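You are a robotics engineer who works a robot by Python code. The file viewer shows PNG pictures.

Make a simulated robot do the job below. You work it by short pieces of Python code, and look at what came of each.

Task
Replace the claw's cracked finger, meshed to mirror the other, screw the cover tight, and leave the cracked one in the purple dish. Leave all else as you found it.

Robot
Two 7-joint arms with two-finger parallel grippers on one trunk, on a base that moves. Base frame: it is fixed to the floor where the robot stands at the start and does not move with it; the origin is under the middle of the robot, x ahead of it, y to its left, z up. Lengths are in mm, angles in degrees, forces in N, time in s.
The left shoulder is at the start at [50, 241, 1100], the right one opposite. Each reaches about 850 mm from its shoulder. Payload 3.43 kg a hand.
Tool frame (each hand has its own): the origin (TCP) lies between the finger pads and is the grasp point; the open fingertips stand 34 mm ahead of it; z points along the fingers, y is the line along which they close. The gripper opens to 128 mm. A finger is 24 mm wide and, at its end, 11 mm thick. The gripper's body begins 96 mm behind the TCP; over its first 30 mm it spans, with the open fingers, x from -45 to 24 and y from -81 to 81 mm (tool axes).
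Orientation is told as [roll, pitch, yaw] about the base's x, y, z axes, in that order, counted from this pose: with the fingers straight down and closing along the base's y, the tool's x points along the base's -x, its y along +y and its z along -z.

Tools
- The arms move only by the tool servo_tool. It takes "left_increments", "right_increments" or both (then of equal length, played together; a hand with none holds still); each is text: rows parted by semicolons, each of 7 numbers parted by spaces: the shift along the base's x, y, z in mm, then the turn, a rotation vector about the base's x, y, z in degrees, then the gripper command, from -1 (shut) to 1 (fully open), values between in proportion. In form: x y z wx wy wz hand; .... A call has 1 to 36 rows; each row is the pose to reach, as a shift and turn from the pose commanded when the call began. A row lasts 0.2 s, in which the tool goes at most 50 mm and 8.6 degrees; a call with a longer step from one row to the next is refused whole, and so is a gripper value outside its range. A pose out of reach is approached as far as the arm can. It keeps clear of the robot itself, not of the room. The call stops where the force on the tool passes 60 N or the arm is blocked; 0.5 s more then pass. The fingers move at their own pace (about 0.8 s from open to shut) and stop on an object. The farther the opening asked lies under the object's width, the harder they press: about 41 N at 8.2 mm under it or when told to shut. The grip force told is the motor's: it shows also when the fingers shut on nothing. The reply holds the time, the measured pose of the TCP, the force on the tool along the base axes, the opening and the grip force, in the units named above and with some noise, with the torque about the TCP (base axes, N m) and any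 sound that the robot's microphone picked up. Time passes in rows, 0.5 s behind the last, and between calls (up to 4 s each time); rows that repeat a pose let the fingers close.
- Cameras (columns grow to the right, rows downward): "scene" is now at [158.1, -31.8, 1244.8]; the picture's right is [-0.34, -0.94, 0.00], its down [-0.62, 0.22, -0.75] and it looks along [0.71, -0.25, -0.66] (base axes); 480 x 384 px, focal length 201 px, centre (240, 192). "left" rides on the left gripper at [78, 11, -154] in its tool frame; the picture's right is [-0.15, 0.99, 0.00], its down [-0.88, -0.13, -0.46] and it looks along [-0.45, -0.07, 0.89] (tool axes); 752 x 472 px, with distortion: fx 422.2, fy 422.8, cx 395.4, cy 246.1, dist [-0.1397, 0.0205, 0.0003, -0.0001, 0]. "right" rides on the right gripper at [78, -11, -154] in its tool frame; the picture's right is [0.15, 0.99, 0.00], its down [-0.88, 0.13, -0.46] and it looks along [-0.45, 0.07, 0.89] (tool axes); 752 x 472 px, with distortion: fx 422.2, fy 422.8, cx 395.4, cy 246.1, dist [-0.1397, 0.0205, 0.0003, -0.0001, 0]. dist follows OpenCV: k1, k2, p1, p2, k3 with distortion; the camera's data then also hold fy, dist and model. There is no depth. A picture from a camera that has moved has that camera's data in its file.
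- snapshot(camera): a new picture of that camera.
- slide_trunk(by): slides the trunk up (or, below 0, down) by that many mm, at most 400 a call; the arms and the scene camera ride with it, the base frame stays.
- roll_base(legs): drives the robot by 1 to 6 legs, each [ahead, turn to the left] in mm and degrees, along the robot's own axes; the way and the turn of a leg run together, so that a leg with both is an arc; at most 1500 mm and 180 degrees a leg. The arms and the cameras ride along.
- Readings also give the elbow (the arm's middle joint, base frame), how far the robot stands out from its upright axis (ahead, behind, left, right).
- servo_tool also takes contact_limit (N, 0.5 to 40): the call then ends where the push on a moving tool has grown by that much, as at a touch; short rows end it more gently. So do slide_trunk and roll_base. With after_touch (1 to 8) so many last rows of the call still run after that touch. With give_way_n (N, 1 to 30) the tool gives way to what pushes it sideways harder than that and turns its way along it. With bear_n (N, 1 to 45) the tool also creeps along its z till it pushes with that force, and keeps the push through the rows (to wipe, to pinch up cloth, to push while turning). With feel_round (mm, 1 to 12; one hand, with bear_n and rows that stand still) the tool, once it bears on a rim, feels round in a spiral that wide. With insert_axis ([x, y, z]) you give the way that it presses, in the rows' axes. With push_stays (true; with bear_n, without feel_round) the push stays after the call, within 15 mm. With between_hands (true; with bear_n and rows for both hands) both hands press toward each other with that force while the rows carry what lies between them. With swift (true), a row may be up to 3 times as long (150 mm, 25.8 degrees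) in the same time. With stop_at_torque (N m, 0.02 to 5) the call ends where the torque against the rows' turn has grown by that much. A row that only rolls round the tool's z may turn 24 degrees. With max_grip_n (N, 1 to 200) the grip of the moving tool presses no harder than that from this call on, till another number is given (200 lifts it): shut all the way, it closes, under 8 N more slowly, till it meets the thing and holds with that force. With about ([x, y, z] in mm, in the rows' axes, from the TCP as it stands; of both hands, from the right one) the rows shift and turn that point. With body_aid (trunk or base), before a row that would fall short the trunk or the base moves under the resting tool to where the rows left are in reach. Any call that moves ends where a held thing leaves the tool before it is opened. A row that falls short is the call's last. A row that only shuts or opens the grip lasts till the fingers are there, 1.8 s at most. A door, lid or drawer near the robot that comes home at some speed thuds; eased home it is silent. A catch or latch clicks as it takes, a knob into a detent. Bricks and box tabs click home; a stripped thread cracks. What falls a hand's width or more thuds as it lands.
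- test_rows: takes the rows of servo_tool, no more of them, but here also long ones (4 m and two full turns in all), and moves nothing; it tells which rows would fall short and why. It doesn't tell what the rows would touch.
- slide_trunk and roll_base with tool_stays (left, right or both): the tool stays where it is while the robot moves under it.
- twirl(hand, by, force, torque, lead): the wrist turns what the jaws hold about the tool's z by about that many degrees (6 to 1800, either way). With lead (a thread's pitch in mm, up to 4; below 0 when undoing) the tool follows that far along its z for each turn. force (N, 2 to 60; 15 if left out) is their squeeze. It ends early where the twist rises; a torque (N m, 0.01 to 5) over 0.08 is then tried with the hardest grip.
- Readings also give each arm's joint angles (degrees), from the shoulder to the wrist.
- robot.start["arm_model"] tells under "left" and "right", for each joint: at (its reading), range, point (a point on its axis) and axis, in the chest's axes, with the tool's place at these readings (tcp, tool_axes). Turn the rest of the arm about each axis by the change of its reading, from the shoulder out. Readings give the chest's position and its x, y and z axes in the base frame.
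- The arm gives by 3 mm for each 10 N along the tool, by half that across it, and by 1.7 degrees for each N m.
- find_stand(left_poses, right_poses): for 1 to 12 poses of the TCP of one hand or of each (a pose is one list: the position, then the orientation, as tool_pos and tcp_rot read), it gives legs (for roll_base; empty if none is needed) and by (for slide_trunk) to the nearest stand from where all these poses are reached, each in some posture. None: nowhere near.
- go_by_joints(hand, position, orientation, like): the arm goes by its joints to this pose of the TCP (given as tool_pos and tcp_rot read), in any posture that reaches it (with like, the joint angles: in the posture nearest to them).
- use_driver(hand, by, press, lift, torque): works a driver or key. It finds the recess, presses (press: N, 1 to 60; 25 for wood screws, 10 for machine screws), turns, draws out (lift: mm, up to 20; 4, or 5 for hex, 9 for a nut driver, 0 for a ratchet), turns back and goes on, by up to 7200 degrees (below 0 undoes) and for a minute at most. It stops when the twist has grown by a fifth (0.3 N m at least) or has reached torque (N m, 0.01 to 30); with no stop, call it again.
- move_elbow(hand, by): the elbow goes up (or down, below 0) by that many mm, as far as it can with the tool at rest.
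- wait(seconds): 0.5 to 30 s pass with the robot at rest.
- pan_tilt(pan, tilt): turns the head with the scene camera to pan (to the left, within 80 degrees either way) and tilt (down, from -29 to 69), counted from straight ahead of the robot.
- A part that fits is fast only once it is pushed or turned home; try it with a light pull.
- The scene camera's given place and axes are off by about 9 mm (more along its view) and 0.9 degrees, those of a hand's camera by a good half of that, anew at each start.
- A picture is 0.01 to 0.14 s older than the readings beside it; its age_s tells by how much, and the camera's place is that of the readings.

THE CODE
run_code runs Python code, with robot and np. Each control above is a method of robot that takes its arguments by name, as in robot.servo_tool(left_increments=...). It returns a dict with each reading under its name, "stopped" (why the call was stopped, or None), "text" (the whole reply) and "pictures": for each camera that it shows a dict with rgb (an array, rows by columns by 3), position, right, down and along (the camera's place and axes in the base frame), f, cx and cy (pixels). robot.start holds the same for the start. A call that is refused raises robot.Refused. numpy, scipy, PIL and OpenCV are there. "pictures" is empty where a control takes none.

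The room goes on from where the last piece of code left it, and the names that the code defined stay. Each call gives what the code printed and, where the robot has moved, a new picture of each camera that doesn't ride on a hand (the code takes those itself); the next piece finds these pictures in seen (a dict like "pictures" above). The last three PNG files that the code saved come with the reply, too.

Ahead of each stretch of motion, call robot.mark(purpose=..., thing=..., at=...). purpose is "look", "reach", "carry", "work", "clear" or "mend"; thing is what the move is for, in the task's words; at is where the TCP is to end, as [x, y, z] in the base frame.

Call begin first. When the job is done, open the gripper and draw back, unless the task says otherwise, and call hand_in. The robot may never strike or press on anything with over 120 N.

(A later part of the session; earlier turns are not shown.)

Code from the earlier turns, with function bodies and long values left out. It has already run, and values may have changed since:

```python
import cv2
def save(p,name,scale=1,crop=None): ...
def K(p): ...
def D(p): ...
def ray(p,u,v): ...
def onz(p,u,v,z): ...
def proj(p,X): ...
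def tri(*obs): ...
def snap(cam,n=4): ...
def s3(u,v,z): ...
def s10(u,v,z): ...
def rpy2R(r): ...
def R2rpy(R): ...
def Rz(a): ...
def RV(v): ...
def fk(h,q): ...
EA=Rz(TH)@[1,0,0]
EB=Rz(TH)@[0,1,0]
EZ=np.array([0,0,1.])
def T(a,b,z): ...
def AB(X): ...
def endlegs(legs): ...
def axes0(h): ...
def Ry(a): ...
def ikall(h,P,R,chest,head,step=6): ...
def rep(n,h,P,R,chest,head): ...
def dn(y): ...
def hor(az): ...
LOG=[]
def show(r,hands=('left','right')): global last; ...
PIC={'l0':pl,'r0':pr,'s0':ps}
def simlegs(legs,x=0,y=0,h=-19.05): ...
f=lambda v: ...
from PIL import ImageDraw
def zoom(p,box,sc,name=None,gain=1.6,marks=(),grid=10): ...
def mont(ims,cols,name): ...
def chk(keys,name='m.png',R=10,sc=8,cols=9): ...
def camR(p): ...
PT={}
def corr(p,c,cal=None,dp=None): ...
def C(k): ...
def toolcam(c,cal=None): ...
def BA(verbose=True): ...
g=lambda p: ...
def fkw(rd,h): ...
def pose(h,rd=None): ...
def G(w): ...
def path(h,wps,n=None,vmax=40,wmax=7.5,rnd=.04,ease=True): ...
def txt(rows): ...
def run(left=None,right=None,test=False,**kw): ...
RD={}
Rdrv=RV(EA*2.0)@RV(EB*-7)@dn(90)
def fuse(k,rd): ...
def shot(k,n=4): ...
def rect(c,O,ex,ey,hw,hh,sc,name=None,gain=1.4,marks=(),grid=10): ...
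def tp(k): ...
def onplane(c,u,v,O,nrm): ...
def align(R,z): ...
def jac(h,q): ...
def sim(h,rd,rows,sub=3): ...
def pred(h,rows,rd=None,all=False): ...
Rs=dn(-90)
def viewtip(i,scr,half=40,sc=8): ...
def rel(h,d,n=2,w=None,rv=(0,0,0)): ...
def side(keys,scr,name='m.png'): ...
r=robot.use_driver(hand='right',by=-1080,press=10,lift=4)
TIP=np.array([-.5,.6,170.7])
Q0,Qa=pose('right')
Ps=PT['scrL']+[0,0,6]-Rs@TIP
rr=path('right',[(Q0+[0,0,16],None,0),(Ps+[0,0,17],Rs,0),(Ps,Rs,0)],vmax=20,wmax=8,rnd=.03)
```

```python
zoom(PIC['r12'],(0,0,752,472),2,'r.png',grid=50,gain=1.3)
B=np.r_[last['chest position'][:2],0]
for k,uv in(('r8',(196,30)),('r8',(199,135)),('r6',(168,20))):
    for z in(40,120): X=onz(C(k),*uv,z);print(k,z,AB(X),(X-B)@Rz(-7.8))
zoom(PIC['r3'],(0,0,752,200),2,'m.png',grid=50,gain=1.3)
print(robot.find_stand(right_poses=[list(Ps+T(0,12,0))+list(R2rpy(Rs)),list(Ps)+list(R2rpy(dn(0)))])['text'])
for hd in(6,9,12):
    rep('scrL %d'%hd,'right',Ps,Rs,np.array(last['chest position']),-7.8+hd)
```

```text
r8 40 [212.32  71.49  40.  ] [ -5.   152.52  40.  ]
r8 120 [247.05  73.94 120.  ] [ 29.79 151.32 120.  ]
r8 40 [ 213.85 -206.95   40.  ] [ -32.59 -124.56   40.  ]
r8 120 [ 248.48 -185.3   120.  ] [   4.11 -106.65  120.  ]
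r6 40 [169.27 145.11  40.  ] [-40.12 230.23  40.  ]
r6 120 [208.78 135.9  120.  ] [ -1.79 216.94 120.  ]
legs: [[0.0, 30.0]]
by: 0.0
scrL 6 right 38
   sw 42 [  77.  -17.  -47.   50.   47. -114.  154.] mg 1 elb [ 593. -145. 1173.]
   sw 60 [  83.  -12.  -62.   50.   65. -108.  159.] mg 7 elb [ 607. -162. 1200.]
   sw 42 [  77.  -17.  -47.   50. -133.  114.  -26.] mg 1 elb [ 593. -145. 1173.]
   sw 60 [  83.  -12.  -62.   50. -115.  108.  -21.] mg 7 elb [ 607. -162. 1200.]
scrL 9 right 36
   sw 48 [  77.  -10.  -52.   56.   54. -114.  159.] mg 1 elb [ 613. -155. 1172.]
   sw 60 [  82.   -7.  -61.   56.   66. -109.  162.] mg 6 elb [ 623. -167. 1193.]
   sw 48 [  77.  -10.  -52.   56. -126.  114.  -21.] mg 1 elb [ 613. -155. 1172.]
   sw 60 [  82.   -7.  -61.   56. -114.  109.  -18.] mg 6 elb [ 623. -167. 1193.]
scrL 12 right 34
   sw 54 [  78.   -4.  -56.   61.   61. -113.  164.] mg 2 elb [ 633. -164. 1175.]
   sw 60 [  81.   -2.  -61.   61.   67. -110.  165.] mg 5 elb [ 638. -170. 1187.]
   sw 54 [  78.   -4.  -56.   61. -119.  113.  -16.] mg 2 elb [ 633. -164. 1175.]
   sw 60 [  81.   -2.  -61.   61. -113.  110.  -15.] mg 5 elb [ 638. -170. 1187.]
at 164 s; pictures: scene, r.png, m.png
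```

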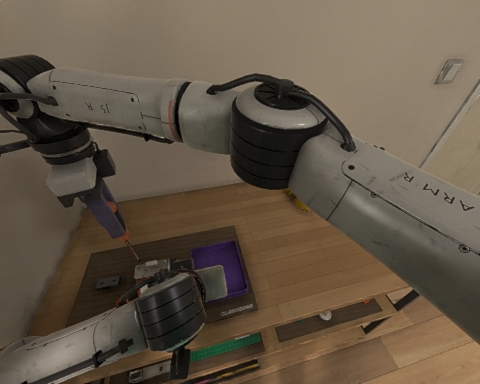

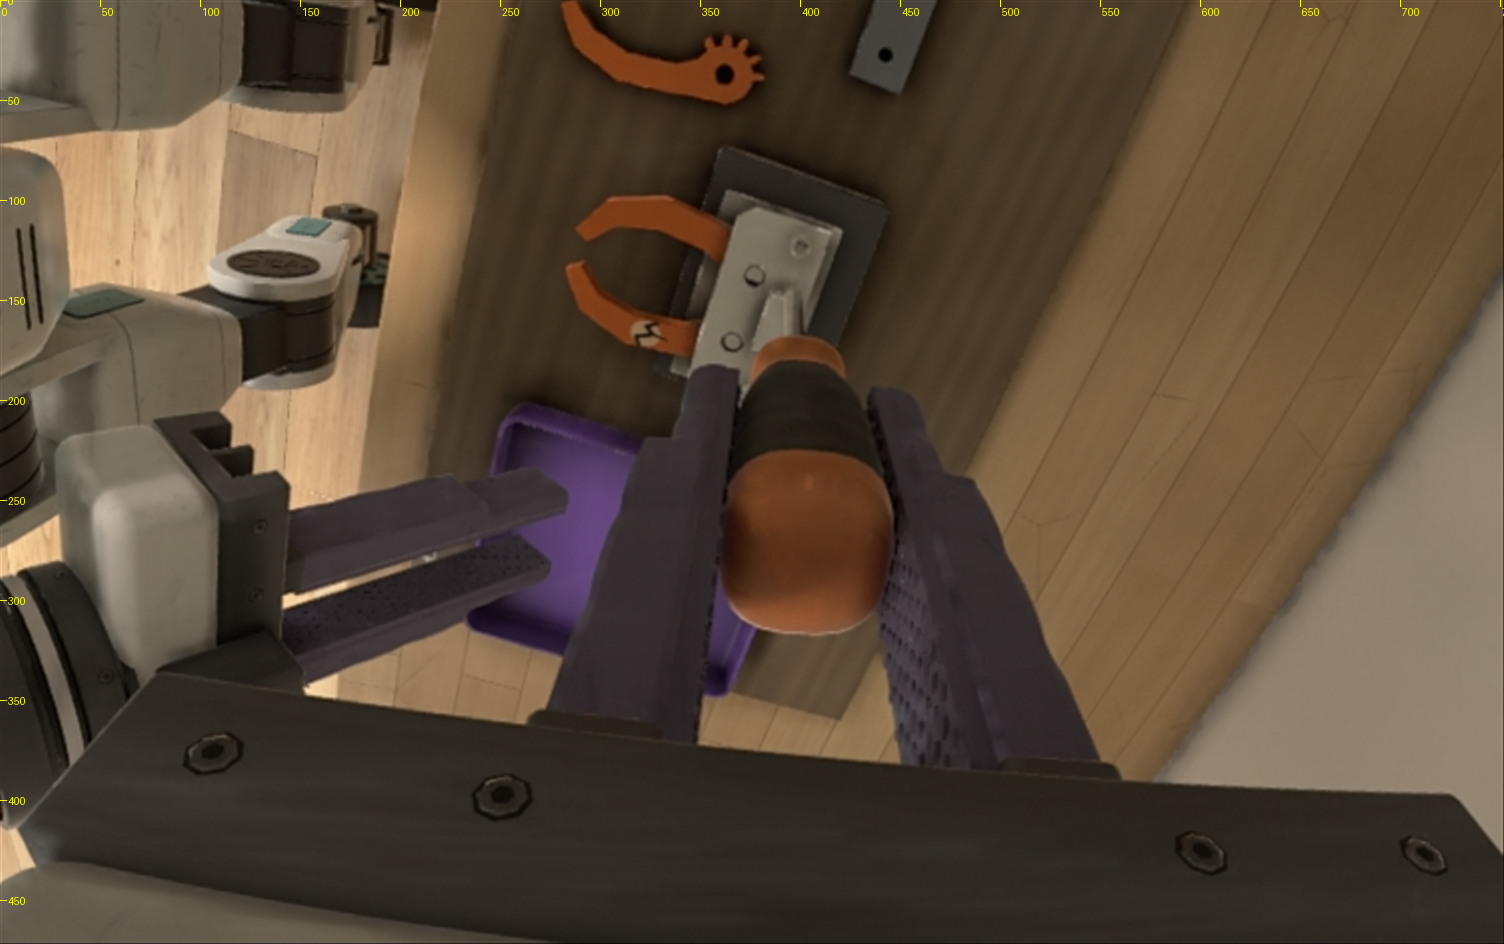

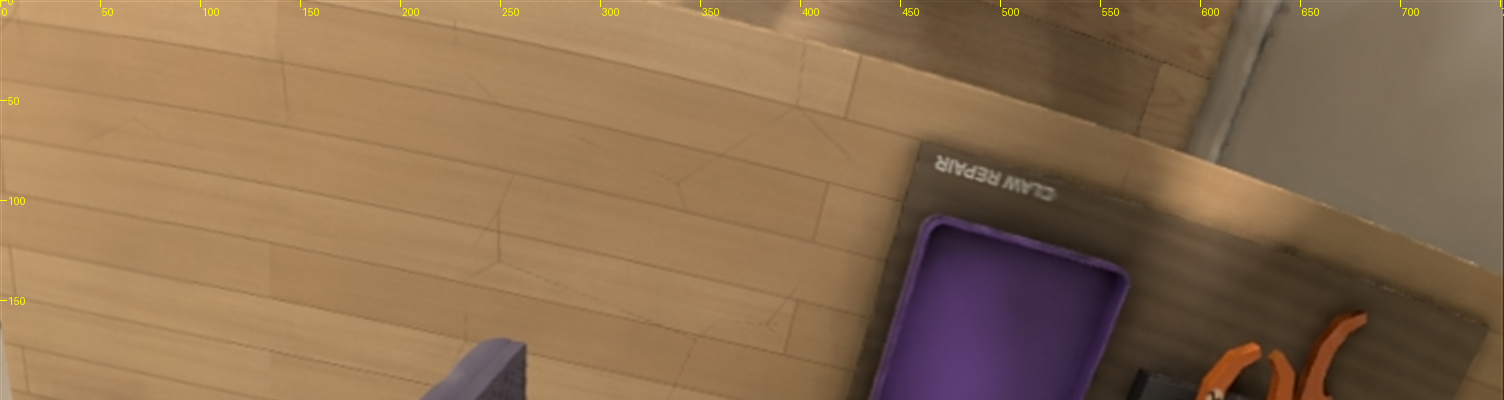

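```python
r=robot.roll_base(legs=[[0,10]],tool_stays='both');show(r)
rr=path('right',[(Ps+[0,0,10],Rs,0),(Ps,Rs,0)],vmax=12,wmax=8,rnd=.08)
t=run(right=rr,test=True)
if 'every row' in t['text']:
    run(right=rr)
shot('l13');shot('r13');side(['l13'],'scrL','l.png');viewtip(13,'scrL',40)
```

```text
t 167.0 stopped: None | base [205.3, -134.8, 2.2] chest [207.5, -133.2, 1226.4]
  left ab [640.3 -44.9 925. ] rot [0.2, -35.1, -13.9] F [0.3, 0.3, -0.2] M [-0.02, -0.01, -0.01] w 24.1 g 0.0
      q [51.5, 4.6, -80.0, 112.1, 19.7, -100.7, 73.0] elb ab [ 452.  239. 1033.]
  right ab [ 726.6   89.  1064.5] rot [0.3, -0.3, -92.1] F [0.0, -1.0, -1.5] M [0.0, 0.0, -0.01] w 29.2 g 41.1
      q [98.8, 0.6, -89.6, 60.9, -82.8, 94.7, -25.0] elb ab [ 640. -194. 1277.]
every row is in reach
t 168.2 stopped: None | base [205.3, -134.8, 2.2] chest [207.5, -132.9, 1226.4]
  right ab [ 727.4   99.2 1048.2] rot [0.1, 0.2, -103.6] F [0.2, 0.0, -0.7] M [0.0, 0.04, 0.04] w 29.2 g 40.5
      q [97.4, -1.2, -90.7, 58.7, -83.3, 92.8, -14.1] elb ab [ 635. -190. 1265.]
  extra {"right joints allow a turn about the tool's z of": [190.0, -150.0]}
l13 read [640.26 -44.36 924.9 ] cam [640.17 -43.1  925.03] fk [639.94 -44.06 925.91]
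r13 read [ 727.44   99.18 1048.2 ] cam [ 727.44   99.16 1047.61] fk [ 727.51   99.69 1048.6 ]
l13 screw [615.63 207.85] tip [619.05 216.27]
r13 screw [396.57 141.69] tip [396.96 143.41]
at 168 s; pictures: scene, l.png, m.png
```

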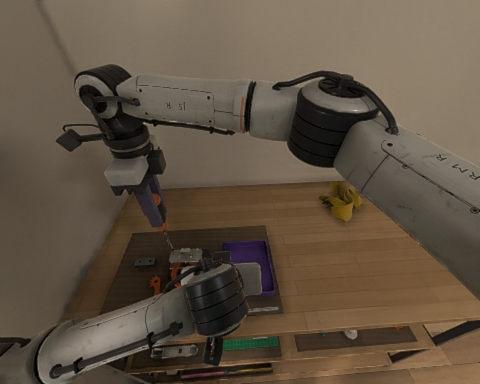

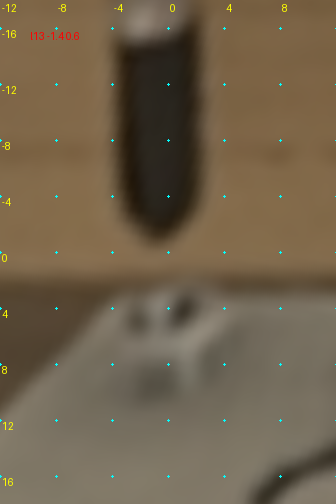

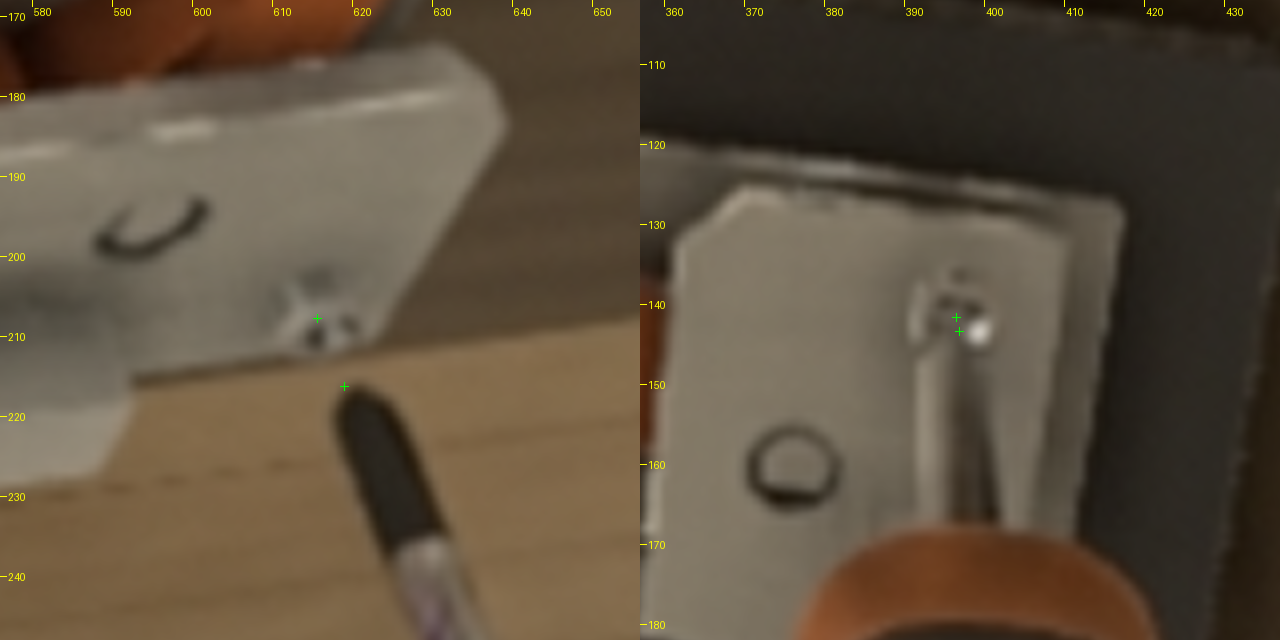

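```python
robot.mark(purpose='work',thing="cover's left screw",at=pose('right')[0].round(1).tolist())
r=robot.use_driver(hand='right',by=-2400,press=10,lift=4);show(r,['right']);print(r['text'][-100:])
shot('l14');shot('r14');side(['l13','l14'],'scrL','l.png');viewtip(14,'scrL',40)
```

```text
t 226.9 stopped: None | base [205.3, -134.8, 2.2] chest [207.5, -132.8, 1226.4]
  right ab [ 727.9   98.9 1046.2] rot [-0.1, 0.3, 7.1] F [0.1, 1.1, -1.4] M [-0.02, 0.05, 0.01] w 29.2 g 41.1
      q [95.6, -1.8, -87.9, 57.5, -86.1, 94.8, -125.3] elb ab [ 638. -185. 1257.]
  extra {'turned': -938.0}
, 0.0], [-0.0389, 0.9992, -0.0001], [0.0, 0.0001, 1.0]]
head pan, tilt: [-19.8, 41.4]
turned: -938.0
l14 read [640.21 -44.57 925.3 ] cam [640.14 -43.34 925.37] fk [639.95 -44.03 925.96]
r14 read [ 727.92   98.89 1046.2 ] cam [ 727.27   98.   1047.58] fk [ 728.15  100.02 1046.75]
l14 screw [615.73 207.46] tip [618.9  213.18]
r14 screw [396.16 143.13] tip [396.96 143.41]
at 227 s; pictures: scene, l.png, m.png
```

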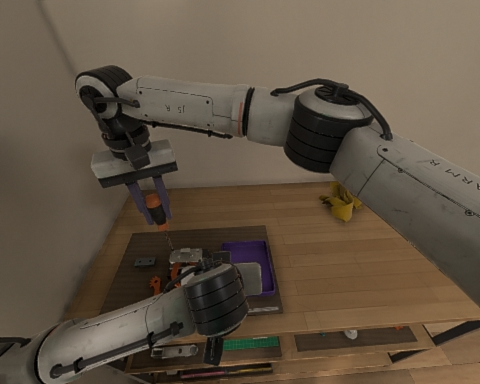

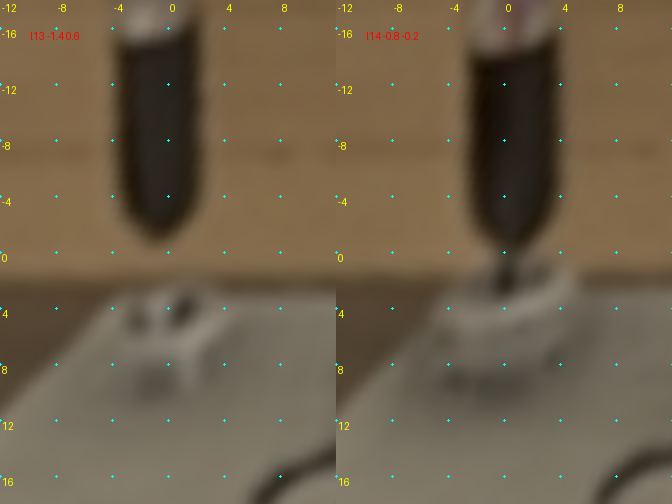

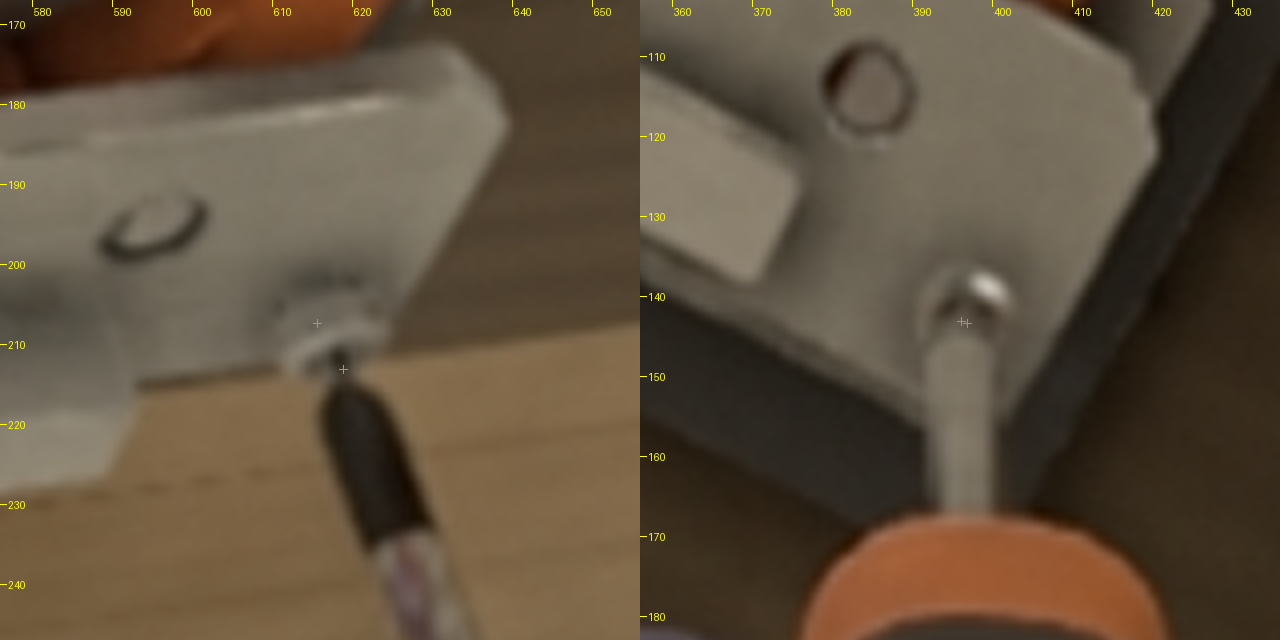

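```python
r=robot.use_driver(hand='right',by=-1500,press=10,lift=4);show(r,['right']);print(r['text'][-100:])
shot('l15');shot('r15');side(['l13','l14','l15'],'scrL','l.png');viewtip(15,'scrL',40);side(['l8','l11','l15'],'scrR','r.png')
```

```text
t 274.9 stopped: None | base [205.3, -134.8, 2.2] chest [207.5, -133.0, 1226.4]
  right ab [ 729.7  100.3 1049.4] rot [0.0, 0.3, -12.9] F [0.0, 0.2, -0.9] M [0.02, 0.02, -0.01] w 29.2 g 41.3
      q [95.8, -1.6, -87.7, 57.6, -85.9, 94.9, -105.4] elb ab [ 636. -186. 1256.]
  extra {'turned': -913.0}
01], [-0.0389, 0.9992, 0.0001], [0.0001, -0.0001, 1.0]]
head pan, tilt: [-19.8, 41.4]
turned: -913.0
l15 read [640.36 -44.74 925.3 ] cam [640.18 -43.53 925.35] fk [639.96 -44.17 925.9 ]
r15 read [ 729.75  100.26 1049.4 ] cam [ 727.57   98.93 1048.57] fk [ 728.43   99.43 1049.35]
l15 screw [615.99 207.39] tip [621.63 216.34]
r15 screw [395.27 141.62] tip [396.96 143.41]
at 275 s; pictures: scene, l.png, m.png, r.png
```

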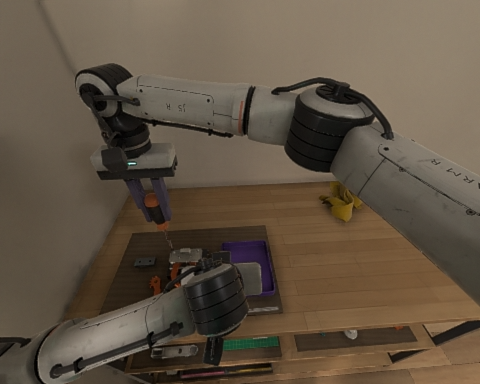

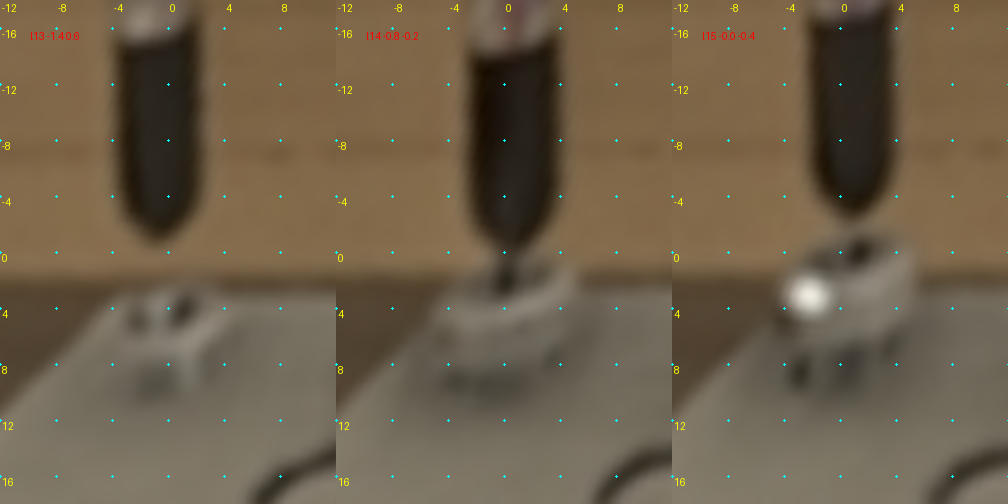

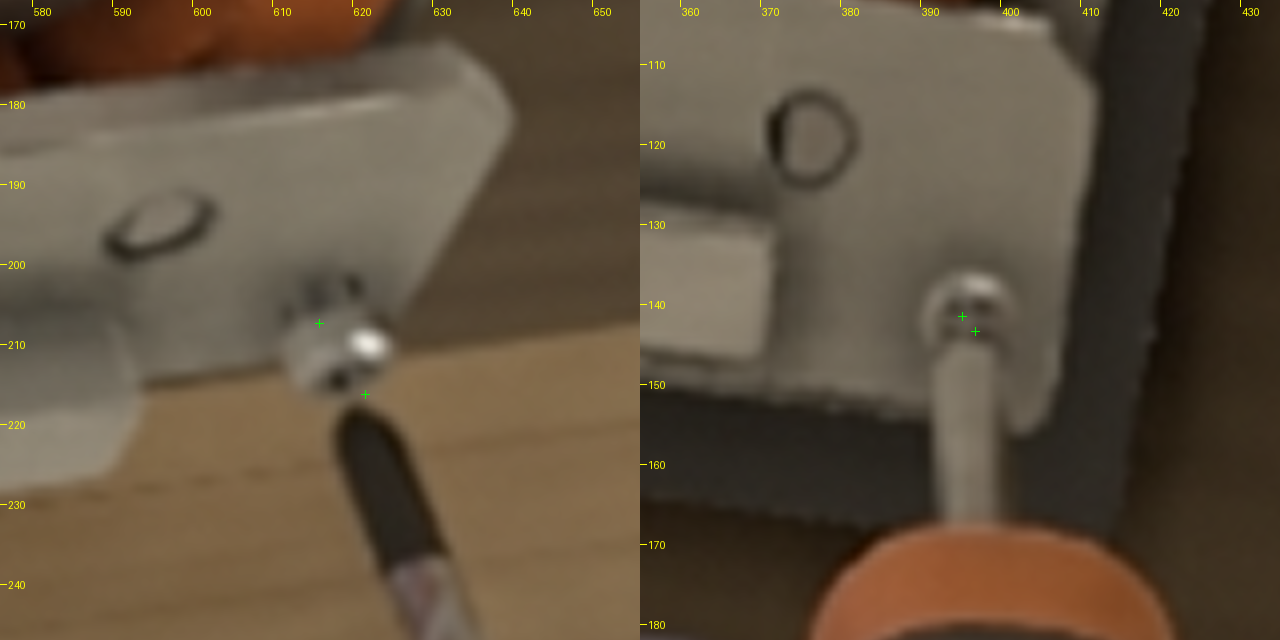

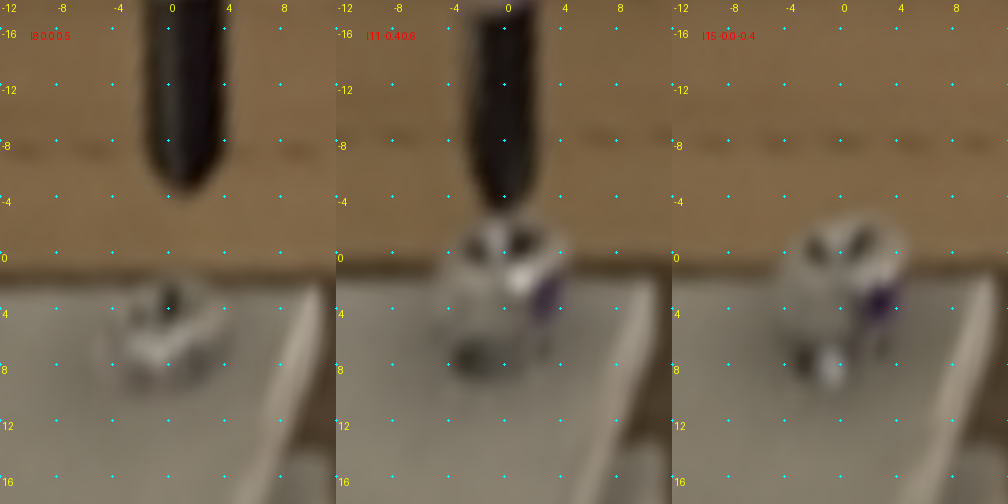

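```python
r=robot.use_driver(hand='right',by=-360,press=10,lift=4);show(r,['right']);print(r['text'][-100:])
shot('l16');shot('r16');side(['l13','l14','l15','l16'],'scrL','l.png');viewtip(16,'scrL',40)
zoom(PIC['r16'],(0,0,752,472),2,'r.png',grid=50,gain=1.3)
```

```text
t 292.3 stopped: it comes no further out | base [205.3, -134.8, 2.2] chest [207.5, -132.9, 1226.4]
  right ab [ 728.3   98.3 1044.5] rot [0.3, 0.0, -27.5] F [-0.4, 0.1, -0.9] M [0.02, -0.01, 0.01] w 29.2 g 40.9
      q [95.5, -0.9, -88.1, 59.0, -86.0, 94.0, -90.1] elb ab [ 636. -188. 1256.]
  extra {'turned': -359.0}
], [0.0001, 0.0, 1.0]]
head pan, tilt: [-19.8, 41.4]
turned: -359.0
stopped: it comes no further out
l16 read [640.33 -44.65 925.3 ] cam [640.13 -43.33 925.45] fk [639.94 -44.1  925.91]
r16 read [ 728.28   98.26 1044.5 ] cam [ 727.33   98.48 1044.28] fk [ 727.59   98.67 1044.91]
l16 screw [615.78 207.42] tip [618.49 210.69]
r16 screw [395.94 143.06] tip [396.96 143.41]
at 292 s; pictures: scene, l.png, m.png, r.png
```

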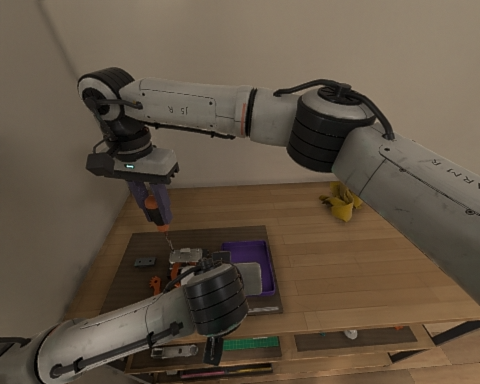

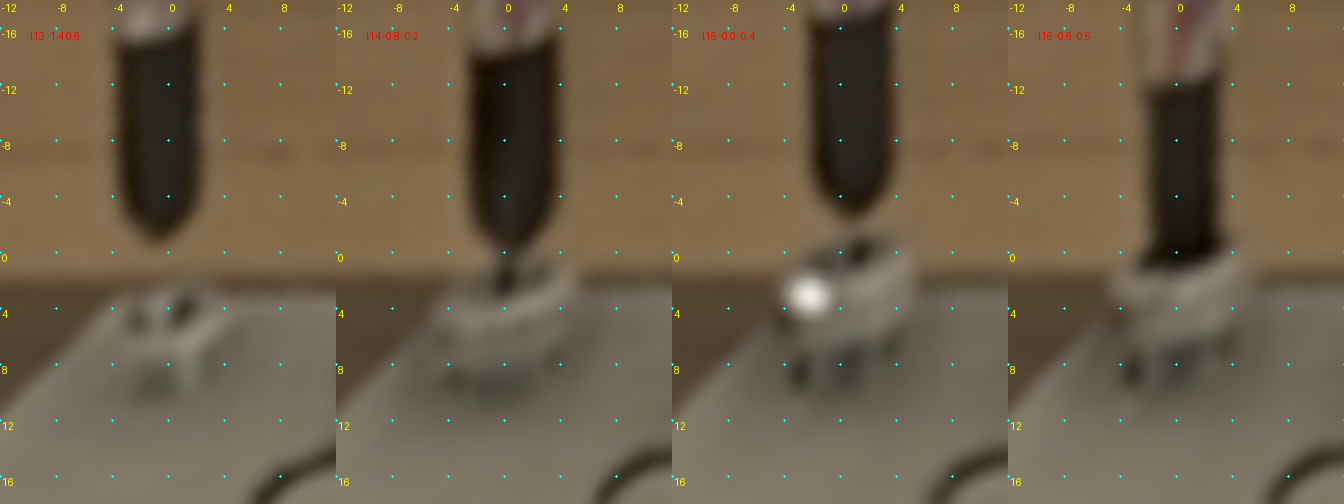

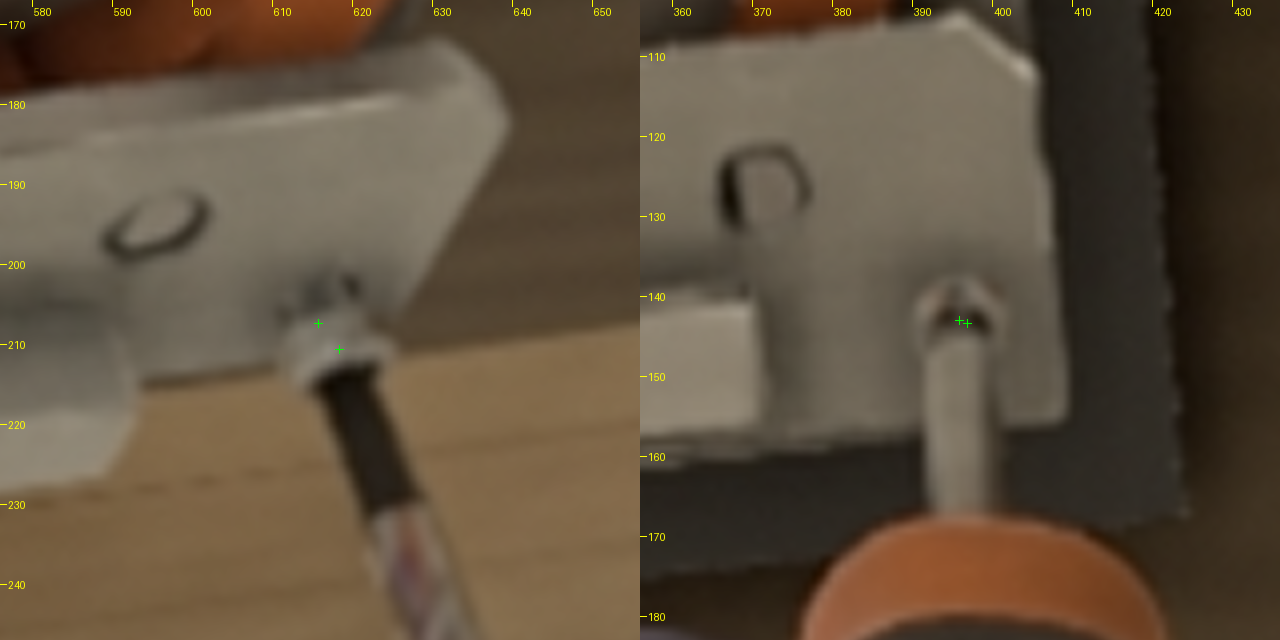

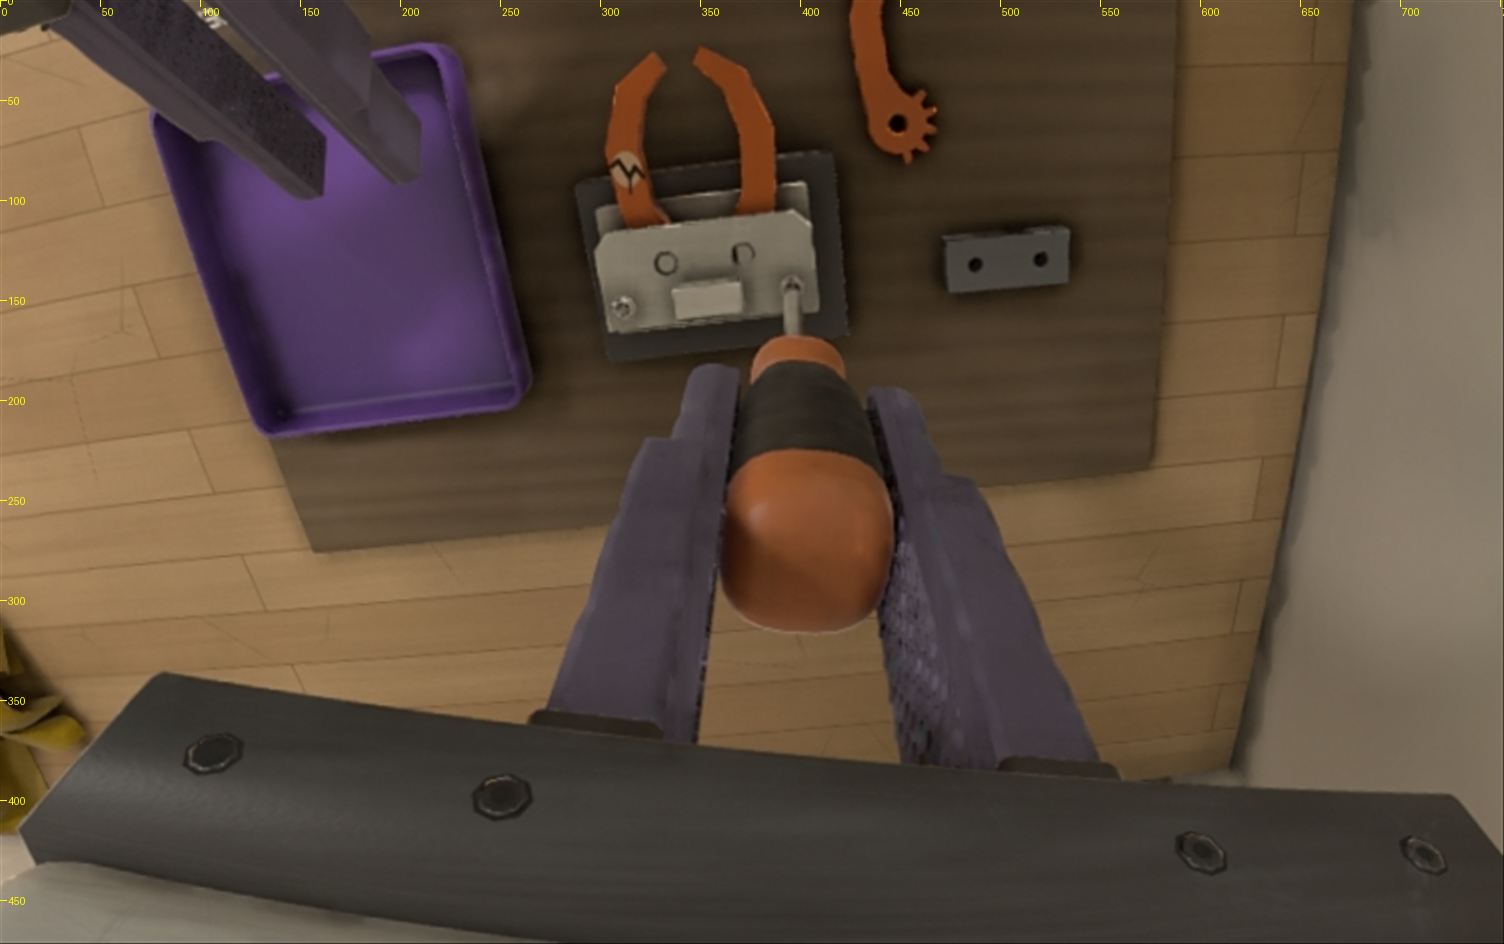

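```python
def fake(rd,h,q,chest=None,head=None):
    rd=dict(rd);rd[h+'_joint angles']=np.array(q)
    if chest is not None: rd['chest position']=chest
    if head is not None: rd['chest axes']=Rz(head).T
    P,R=fkw(rd,h);rd[h+'_tool_pos']=P;rd[h+'_tcp_rot']=R2rpy(R);return rd
def simseq(h,seq,rd):
    global last
    keep=last
    try:
        for n,wps in seq:
            last=rd
            if n=='base':
                d=np.array(rd['chest axes'][0])*wps;s=sim(h,rd,rel(h,-d,4));rd=fake(rd,h,s[-1,:7],np.array(rd['chest position'])+d);continue
            print(n,end=' ');s=pred(h,path(h,wps));rd=fake(rd,h,s[-1,:7])
    finally: last=keep
    return rd
seq=[('cover',[(T(729,66,930),dn(-90),24),(T(729,66,903),None,24)]),
('rest',[(T(729,66,930),None,0),(T(746,196,930),None,0),(T(746,196,857),None,0)]),
('crack',[(T(740,180,930),None,0),(T(672,39,925),dn(-179),0),(T(672,39,886),None,0)]),
('dish',[(T(672,39,920),None,0),(T(660,-90,915),None,0),(T(660,-90,843),None,0)]),
('new',[(T(660,-90,915),None,0),(T(635,140,915),None,0),(T(635,140,839),None,0)]),
('place',[(T(640,140,918),None,0),(T(672,39,918),None,0),(T(672,39,886),None,0)]),
('rest',[(T(672,39,920),None,0),(T(746,196,910),dn(-90),0),(T(746,196,857),None,0)]),
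('cover',[(T(746,196,930),None,0),(T(729,66,930),None,0),(T(729,66,903),None,0)])]
for back in(0,-50):
    print(back);simseq('left',[('base',back)]+seq,LOG[-1])
```

```text
0
cover pred left 16 rows; end [  74.    6.  -80.   67.   72.  -91.  -46.  499.  259. 1142.] max elbow b 298.0 min margins [ 95.  28.  67.  32.  91.  15. 101.]
rest pred left 8 rows; end [  71.   17.  -80.   60.   72.  -84.  -63.  471.  312. 1129.] max elbow b 322.0 min margins [ 94.  29.  67.  58.  89.  22. 109.]
crack pred left 17 rows; end [  74.   10.  -88.   82.   74.  -87. -122.  491.  278. 1141.] max elbow b 321.0 min margins [93. 33. 59. 60. 87. 23. 50.]
dish pred left 8 rows; end [  69.  -11.  -92.   66.   71.  -83. -116.  506.  165. 1120.] max elbow b 280.0 min margins [93. 12. 55. 60. 87. 24. 50.]
new pred left 12 rows; end [  69.   27.  -90.   93.   71.  -82. -128.  435.  359. 1124.] max elbow b 365.0 min margins [94. 12. 55. 46. 87. 24. 44.]
place pred left 8 rows; end [  74.   10.  -88.   82.   74.  -87. -122.  491.  279. 1141.] max elbow b 365.0 min margins [94. 33. 58. 47. 87. 25. 45.]
rest pred left 17 rows; end [  71.   17.  -80.   60.   72.  -84.  -63.  471.  312. 1129.] max elbow b 321.0 min margins [93. 33. 60. 58. 87. 24. 50.]
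cover pred left 8 rows; end [  74.    6.  -80.   67.   72.  -91.  -46.  499.  259. 1142.] max elbow b 322.0 min margins [ 94.  29.  67.  59.  89.  22. 109.]
-50
cover pred left 16 rows; end [  76.   -2.  -79.   47.   72.  -88.  -58.  464.  207. 1154.] max elbow b 275.0 min margins [ 93.  21.  68.  40.  91.  22. 107.]
rest pred left 8 rows; end [  74.    4.  -78.   33.   73.  -82.  -78.  453.  239. 1142.] max elbow b 260.0 min margins [91. 21. 68. 31. 90. 24. 94.]
crack pred left 17 rows; end [  74.    5.  -86.   68.   74.  -87. -132.  452.  243. 1144.] max elbow b 268.0 min margins [92. 28. 61. 34. 87. 24. 40.]
dish pred left 8 rows; end [  70.  -16.  -90.   50.   71.  -82. -128.  460.  129. 1126.] max elbow b 245.0 min margins [93.  7. 57. 48. 88. 25. 40.]
new pred left 12 rows; end [  69.   23.  -87.   80.   72.  -82. -137.  403.  325. 1124.] max elbow b 332.0 min margins [94.  8. 58. 50. 87. 25. 35.]
place pred left 8 rows; end [  74.    5.  -86.   68.   75.  -87. -132.  452.  243. 1144.] max elbow b 332.0 min margins [93. 28. 60. 60. 87. 25. 36.]
rest pred left 17 rows; end [  74.    5.  -79.   33.   73.  -82.  -78.  453.  239. 1142.] max elbow b 267.0 min margins [93. 28. 62. 31. 88. 25. 40.]
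cover pred left 8 rows; end [  76.   -2.  -79.   47.   72.  -88.  -58.  464.  207. 1154.] max elbow b 260.0 min margins [91. 21. 68. 33. 90. 24. 95.]
at 292 s; pictures: none, as the robot has not moved
```

```python
i4=[i for i,x in enumerate(LOG) if x is RD['l4']][0]
keep=last;last=LOG[i4-1];pred('left',path('left',[(pose('left',RD['l4'])[0],Rdrv,52)]));last=keep;print(RD['l4']['left_joint angles'])
for back in(0,-50):
  rd0=simseq('left',[('base',back)],LOG[-1]);P,R=pose('left',rd0)
  for sw,q,mg,e in ikall('left',P,R,np.array(rd0['chest position']),2.2,10):
    if q[5]<0 and sw in(20,30,40,50):
        print('BACK',back,'sw',sw,AB(e).round(),q.round());simseq('left',seq[:6],fake(rd0,'left',q))
  rd1=simseq('left',seq[:1],rd0);P,R=pose('left',rd1)
  for sw,q,mg,e in ikall('left',P,R,np.array(rd0['chest position']),2.2,10):
    if q[5]<0 and sw in(30,40):
        print('BACK',back,'at cover sw',sw,AB(e).round(),q.round());simseq('left',seq[1:6],fake(rd0,'left',q))
```

```text
58. 1116.] max elbow b 364.0 min margins [96. 12. 57. 46. 89. 22. 44.]
place pred left 8 rows; end [  72.    9.  -86.   82.   72.  -89. -123.  489.  277. 1133.] max elbow b 364.0 min margins [95. 32. 61. 47. 88. 23. 44.]
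cover pred left 16 rows; end [  74.    6.  -80.   67.   72.  -91.  -46.  499.  259. 1142.] max elbow b 298.0 min margins [ 95.  28.  67.  32.  91.  15. 101.]
BACK 0 at cover sw 30 [ 471.  193. 1052.] [  53.   -6.  -42.   67.   32. -110.  -62.]
rest pred left 8 rows; end [  53.    6.  -39.   60.   34. -101.  -76.  454.  256. 1050.] max elbow b 260.0 min margins [113.  17. 105.  58. 128.   2.  96.]
crack pred left 17 rows; end [  53.    3.  -60.   82.   48. -107. -133.  459.  237. 1048.] max elbow b 257.0 min margins [114.  26.  87.  60. 115.   2.  39.]
dish pred left 8 rows; end [  51.  -15.  -68.   66.   42.  -99. -127.  467.  138. 1048.] max elbow b 237.0 min margins [114.   8.  79.  60. 115.   4.  39.]
new pred left 12 rows; end [  45.   21.  -57.   93.   48. -102. -140.  396.  316. 1024.] max elbow b 318.0 min margins [111.   8.  80.  46. 111.   2.  32.]
place pred left 8 rows; end [  53.    3.  -60.   82.   48. -107. -133.  459.  238. 1048.] max elbow b 317.0 min margins [112.  26.  87.  47. 111.   2.  33.]
BACK 0 at cover sw 40 [ 477.  214. 1067.] [  57.   -2.  -51.   67.   41. -107.  -57.]
rest pred left 8 rows; end [  56.    9.  -48.   60.   43.  -98.  -72.  457.  274. 1064.] max elbow b 279.0 min margins [109.  21.  97.  58. 119.   5. 100.]
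crack pred left 17 rows; end [  58.    6.  -66.   82.   54. -103. -130.  467.  252. 1067.] max elbow b 277.0 min margins [110.  29.  81.  60. 108.   6.  42.]
dish pred left 8 rows; end [  55.  -13.  -73.   66.   49.  -96. -124.  477.  148. 1062.] max elbow b 252.0 min margins [109.  10.  74.  60. 108.   8.  43.]
new pred left 12 rows; end [  50.   23.  -64.   93.   54.  -98. -136.  405.  331. 1045.] max elbow b 335.0 min margins [110.  10.  75.  46. 105.   7.  36.]
place pred left 8 rows; end [  58.    6.  -66.   82.   54. -103. -130.  467.  252. 1067.] max elbow b 334.0 min margins [110.  29.  81.  47. 105.   7.  36.]
BACK -50 sw 20 [332. 146. 963.] [ 29.  -7. -54. 104.  -3. -99.  39.]
cover pred left 16 rows; end [  66.   -6.  -54.   47.   46.  -98.  -64.  454.  183. 1112.] max elbow b 210.0 min margins [ 95.  17.  93.  40. 117.  14. 108.]
rest pred left 8 rows; end [  67.    1.  -53.   33.   47.  -88.  -82.  448.  225. 1115.] max elbow b 240.0 min margins [100.  17.  93.  31. 115.  14.  90.]
crack pred left 17 rows; end [  63.    2.  -67.   68.   56.  -98. -138.  437.  224. 1092.] max elbow b 243.0 min margins [101.  25.  80.  34. 106.  12.  34.]
dish pred left 8 rows; end [  61.  -17.  -73.   50.   52.  -90. -132.  443.  118. 1089.] max elbow b 225.0 min margins [104.   6.  74.  48. 106.  13.  35.]
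new pred left 12 rows; end [  55.   19.  -66.   80.   56.  -94. -143.  383.  304. 1064.] max elbow b 310.0 min margins [104.   6.  75.  50. 103.  11.  29.]
place pred left 8 rows; end [  63.    2.  -67.   68.   56.  -98. -138.  437.  224. 1092.] max elbow b 309.0 min margins [105.  25.  80.  60. 103.  12.  30.]
BACK -50 sw 30 [354. 175. 980.] [ 35.  -2. -60. 104.   4. -99.  48.]
cover pred left 16 rows; end [  68.   -4.  -61.   47.   54.  -95.  -62.  457.  192. 1122.] max elbow b 231.0 min margins [101.  19.  86.  40. 110.  16. 110.]
rest pred left 8 rows; end [  69.    3.  -60.   33.   55.  -87.  -80.  449.  230. 1122.] max elbow b 247.0 min margins [ 97.  19.  86.  31. 108.  17.  92.]
crack pred left 17 rows; end [  66.    4.  -72.   68.   62.  -95. -136.  442.  232. 1106.] max elbow b 252.0 min margins [ 99.  27.  75.  34. 101.  16.  36.]
dish pred left 8 rows; end [  63.  -16.  -78.   50.   58.  -88. -131.  448.  123. 1099.] max elbow b 233.0 min margins [101.   7.  69.  48. 101.  17.  37.]
new pred left 12 rows; end [  59.   21.  -72.   80.   61.  -91. -141.  389.  313. 1080.] max elbow b 319.0 min margins [101.   7.  70.  50.  99.  15.  31.]
place pred left 8 rows; end [  66.    4.  -72.   68.   62.  -95. -136.  442.  232. 1106.] max elbow b 318.0 min margins [102.  27.  75.  60.  98.  15.  32.]
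BACK -50 sw 40 [ 376.  200. 1002.] [ 42.   1. -66. 104.  12. -98.  56.]
cover pred left 16 rows; end [  71.   -3.  -68.   47.   61.  -93.  -60.  459.  199. 1134.] max elbow b 250.0 min margins [ 98.  20.  79.  40. 103.  18. 112.]
rest pred left 8 rows; end [  70.    4.  -67.   33.   62.  -85.  -79.  450.  234. 1130.] max elbow b 253.0 min margins [ 95.  20.  79.  31. 101.  19.  93.]
crack pred left 17 rows; end [  69.    4.  -77.   68.   67.  -92. -134.  446.  237. 1120.] max elbow b 260.0 min margins [96. 27. 70. 34. 95. 19. 38.]
dish pred left 8 rows; end [  66.  -16.  -82.   50.   63.  -86. -129.  453.  126. 1109.] max elbow b 239.0 min margins [98.  7. 65. 48. 95. 20. 38.]
new pred left 12 rows; end [  63.   22.  -78.   80.   65.  -87. -139.  394.  319. 1097.] max elbow b 325.0 min margins [98.  7. 65. 50. 94. 19. 33.]
place pred left 8 rows; end [  69.    4.  -77.   68.   67.  -92. -134.  446.  237. 1121.] max elbow b 325.0 min margins [98. 27. 70. 60. 94. 19. 33.]
BACK -50 sw 50 [ 396.  221. 1029.] [ 49.   4. -73. 104.  19. -96.  63.]
cover pred left 16 rows; end [  74.   -2.  -75.   47.   68.  -90.  -59.  462.  204. 1146.] max elbow b 267.0 min margins [ 95.  21.  72.  40.  96.  20. 111.]
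rest pred left 8 rows; end [  72.    4.  -74.   33.   68.  -83.  -78.  452.  238. 1137.] max elbow b 258.0 min margins [93. 21. 73. 31. 94. 22. 94.]
crack pred left 17 rows; end [  72.    5.  -83.   68.   72.  -89. -133.  450.  241. 1135.] max elbow b 265.0 min margins [93. 28. 64. 34. 90. 22. 39.]
dish pred left 8 rows; end [  68.  -16.  -87.   50.   68.  -84. -128.  457.  128. 1120.] max elbow b 243.0 min margins [95.  7. 60. 48. 91. 23. 39.]
new pred left 12 rows; end [  67.   22.  -84.   80.   69.  -84. -137.  400.  323. 1114.] max elbow b 330.0 min margins [96.  8. 61. 50. 90. 22. 35.]
place pred left 8 rows; end [  72.    5.  -83.   68.   72.  -89. -133.  450.  241. 1135.] max elbow b 330.0 min margins [95. 28. 64. 60. 90. 23. 35.]
cover pred left 16 rows; end [  76.   -2.  -79.   47.   72.  -88.  -58.  464.  207. 1154.] max elbow b 275.0 min margins [ 93.  21.  68.  40.  91.  22. 107.]
BACK -50 at cover sw 30 [ 447.  161. 1094.] [  61.  -10.  -40.   47.   30. -102.  -69.]
rest pred left 8 rows; end [  64.   -2.  -37.   33.   32.  -91.  -85.  446.  210. 1104.] max elbow b 221.0 min margins [103.  13. 108.  31. 130.  10.  87.]
crack pred left 17 rows; end [  57.   -1.  -56.   68.   45. -104. -142.  427.  204. 1065.] max elbow b 220.0 min margins [105.  22.  91.  34. 118.   6.  30.]
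dish pred left 8 rows; end [  55.  -19.  -62.   50.   40.  -95. -136.  431.  105. 1071.] max elbow b 204.0 min margins [110.   4.  85.  48. 118.   7.  30.]
new pred left 12 rows; end [  48.   15.  -53.   80.   46. -101. -148.  373.  280. 1032.] max elbow b 284.0 min margins [110.   4.  85.  50. 115.   4.  24.]
place pred left 8 rows; end [  57.   -1.  -56.   68.   45. -104. -142.  427.  204. 1065.] max elbow b 283.0 min margins [111.  22.  91.  60. 115.   5.  24.]
BACK -50 at cover sw 40 [ 451.  176. 1104.] [  64.   -8.  -49.   47.   40. -100.  -66.]
rest pred left 8 rows; end [  66.    0.  -47.   33.   42.  -90.  -83.  447.  219. 1110.] max elbow b 233.0 min margins [101.  16.  99.  31. 121.  12.  89.]
crack pred left 17 rows; end [  60.    1.  -63.   68.   52. -100. -139.  433.  217. 1081.] max elbow b 235.0 min margins [103.  24.  84.  34. 111.  10.  33.]
dish pred left 8 rows; end [  59.  -18.  -69.   50.   47.  -92. -134.  439.  113. 1082.] max elbow b 218.0 min margins [106.   5.  78.  48. 110.  11.  33.]
new pred left 12 rows; end [  53.   18.  -61.   80.   52.  -97. -145.  379.  296. 1051.] max elbow b 301.0 min margins [107.   6.  79.  50. 108.   9.  27.]
place pred left 8 rows; end [  60.    1.  -63.   68.   52. -100. -139.  433.  217. 1081.] max elbow b 300.0 min margins [108.  24.  84.  60. 107.   9.  28.]
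at 292 s; pictures: none, as the robot has not moved
```

```python
Q0,Qa=pose('right');Ppark=T(770,-235,1045);Rpark=dn(10)
rr=path('right',[(Q0+[0,0,32],None,0),(Ppark,Rpark,0)],vmax=40,rnd=.02)
rr=np.r_[[[0,0,5,0,0,0,0]],rr]
print(rr[:5]);pred('right',rr)
robot.mark(purpose='clear',thing='screwdriver',at=Ppark.round(1).tolist())
run(right=rr)
Pc=T(728.8,66.4,867.2+1.5+34)
robot.mark(purpose='reach',thing='cover',at=Pc.round(1).tolist())
r=robot.roll_base(legs=[[-52,0]],tool_stays='left');show(r)
rl=path('left',[(Pc+T(-12,-15,32),None if 0 else RV(EB*-5)@dn(-78),22),(Pc+[0,0,18],dn(-90),22)],rnd=.06)
P0,Ra=pose('left');print([AB(P0+a[:3]+RV(a[3:6])@Ra@[0,0,34]).round().tolist() for a in rl])
pred('left',rl);t=run(left=rl,test=True)
```

```text
[[  0.     0.     5.     0.     0.     0.     0.  ]
 [ -0.    -0.01  12.06  -0.     0.     0.     0.  ]
 [ -0.83  -7.11  30.54  -0.01   0.     0.5    0.  ]
 [ -4.96 -42.49  27.99  -0.04   0.01   3.02   0.  ]
 [ -9.19 -78.65  24.57  -0.07   0.02   5.59   0.  ]]
pred right 13 rows; end [  94.   55.  -86.   98.  -86.   97. -131.  599. -479. 1243.] max elbow b -188.0 min margins [72. 22. 59. 46. 78. 18. 41.]
t 295.3 stopped: None | base [205.3, -134.8, 2.2] chest [207.5, -133.0, 1226.4]
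  right ab [ 770.5 -235.5 1043.9] rot [0.1, 0.2, -3.6] F [0.1, 0.4, -0.9] M [0.02, -0.02, 0.0] w 29.2 g 41.1
      q [93.0, 55.3, -84.3, 97.9, -86.9, 98.0, -131.2] elb ab [ 602. -479. 1236.]
  extra {"right joints allow a turn about the tool's z of": [300.0, -40.0]}
t 297.1 stopped: None | base [159.0, -134.3, 2.1] chest [157.5, -136.4, 1224.9]
  left ab [641.  -45.9 925. ] rot [0.2, -35.1, -13.9] F [0.2, 1.1, 0.3] M [-0.03, 0.02, 0.02] w 24.1 g 0.1
      q [53.7, 5.1, -76.4, 103.9, 22.3, -94.1, 67.3] elb ab [ 408.  232. 1045.]
  right ab [ 721.7 -249.2 1045. ] rot [0.0, 0.2, -3.7] F [-0.2, -1.4, -0.7] M [-0.01, -0.03, -0.02] w 29.2 g 40.3
      q [93.1, 55.2, -84.3, 97.9, -86.9, 98.1, -131.0] elb ab [ 552. -492. 1238.]
[[662.0, -43.0, 897.0], [666.0, -38.0, 897.0], [672.0, -30.0, 897.0], [677.0, -22.0, 898.0], [682.0, -14.0, 898.0], [687.0, -6.0, 898.0], [693.0, 3.0, 898.0], [698.0, 12.0, 898.0], [703.0, 21.0, 899.0], [708.0, 30.0, 899.0], [713.0, 39.0, 900.0], [718.0, 49.0, 899.0], [723.0, 57.0, 894.0], [727.0, 64.0, 889.0], [729.0, 66.0, 887.0]]
pred left 15 rows; end [  77.   -1.  -78.   48.   72.  -90.  -58.  465.  209. 1159.] max elbow b 267.0 min margins [ 93.  22.  69.  40.  92.  22. 107.]
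every row is in reach
at 297 s; pictures: scene
```

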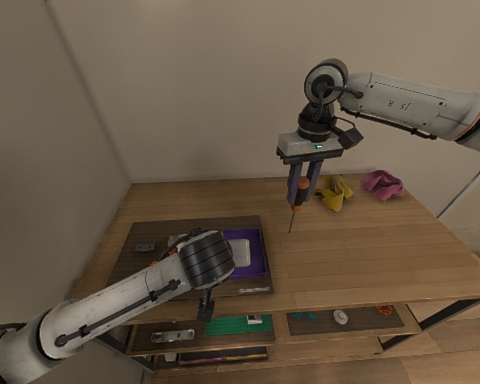

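```python
run(left=rl);shot('l17',6);shot('r17');shot('s17')
def top(k,O,hw,hh,sc,name=None,**kw): return rect(C(k),O,-EB,-EA,hw,hh,sc,name,**kw)
zoom(PIC['l17'],(0,0,752,472),2,'l.png',grid=50,gain=1.3);zoom(PIC['r17'],(450,100,752,400),4,'r.png',grid=50,gain=1.3)
c=C('l17');zoom(c,(310,100,480,300),6,'m.png',marks=[proj(c,PT[n]) for n in('pinL','pinR','cBL','cBR')]+[proj(c,PT[n]+[0,0,4.1]) for n in('scrL','scrR')],gain=1.3)
```

```text
t 300.4 stopped: None | base [158.8, -134.3, 2.1] chest [157.0, -136.4, 1224.9]
  left ab [729.2  67.3 919.7] rot [0.0, -0.2, -103.8] F [0.6, 0.3, 0.0] M [0.0, 0.01, 0.01] w 21.4 g 0.0
      q [76.4, -1.4, -76.2, 47.9, 70.6, -90.9, -58.6] elb ab [ 464.  209. 1158.]
  extra {"left joints allow a turn about the tool's z of": [110.0, -240.0]}
l17 read [729.2   67.28 919.7 ] cam [730.74  67.62 918.87] fk [730.16  66.91 919.55]
r17 read [ 721.18 -249.27 1045.2 ] cam [ 720.2  -248.86 1044.6 ] fk [ 721.07 -249.39 1043.58]
at 300 s; pictures: scene, l.png, r.png, m.png
```

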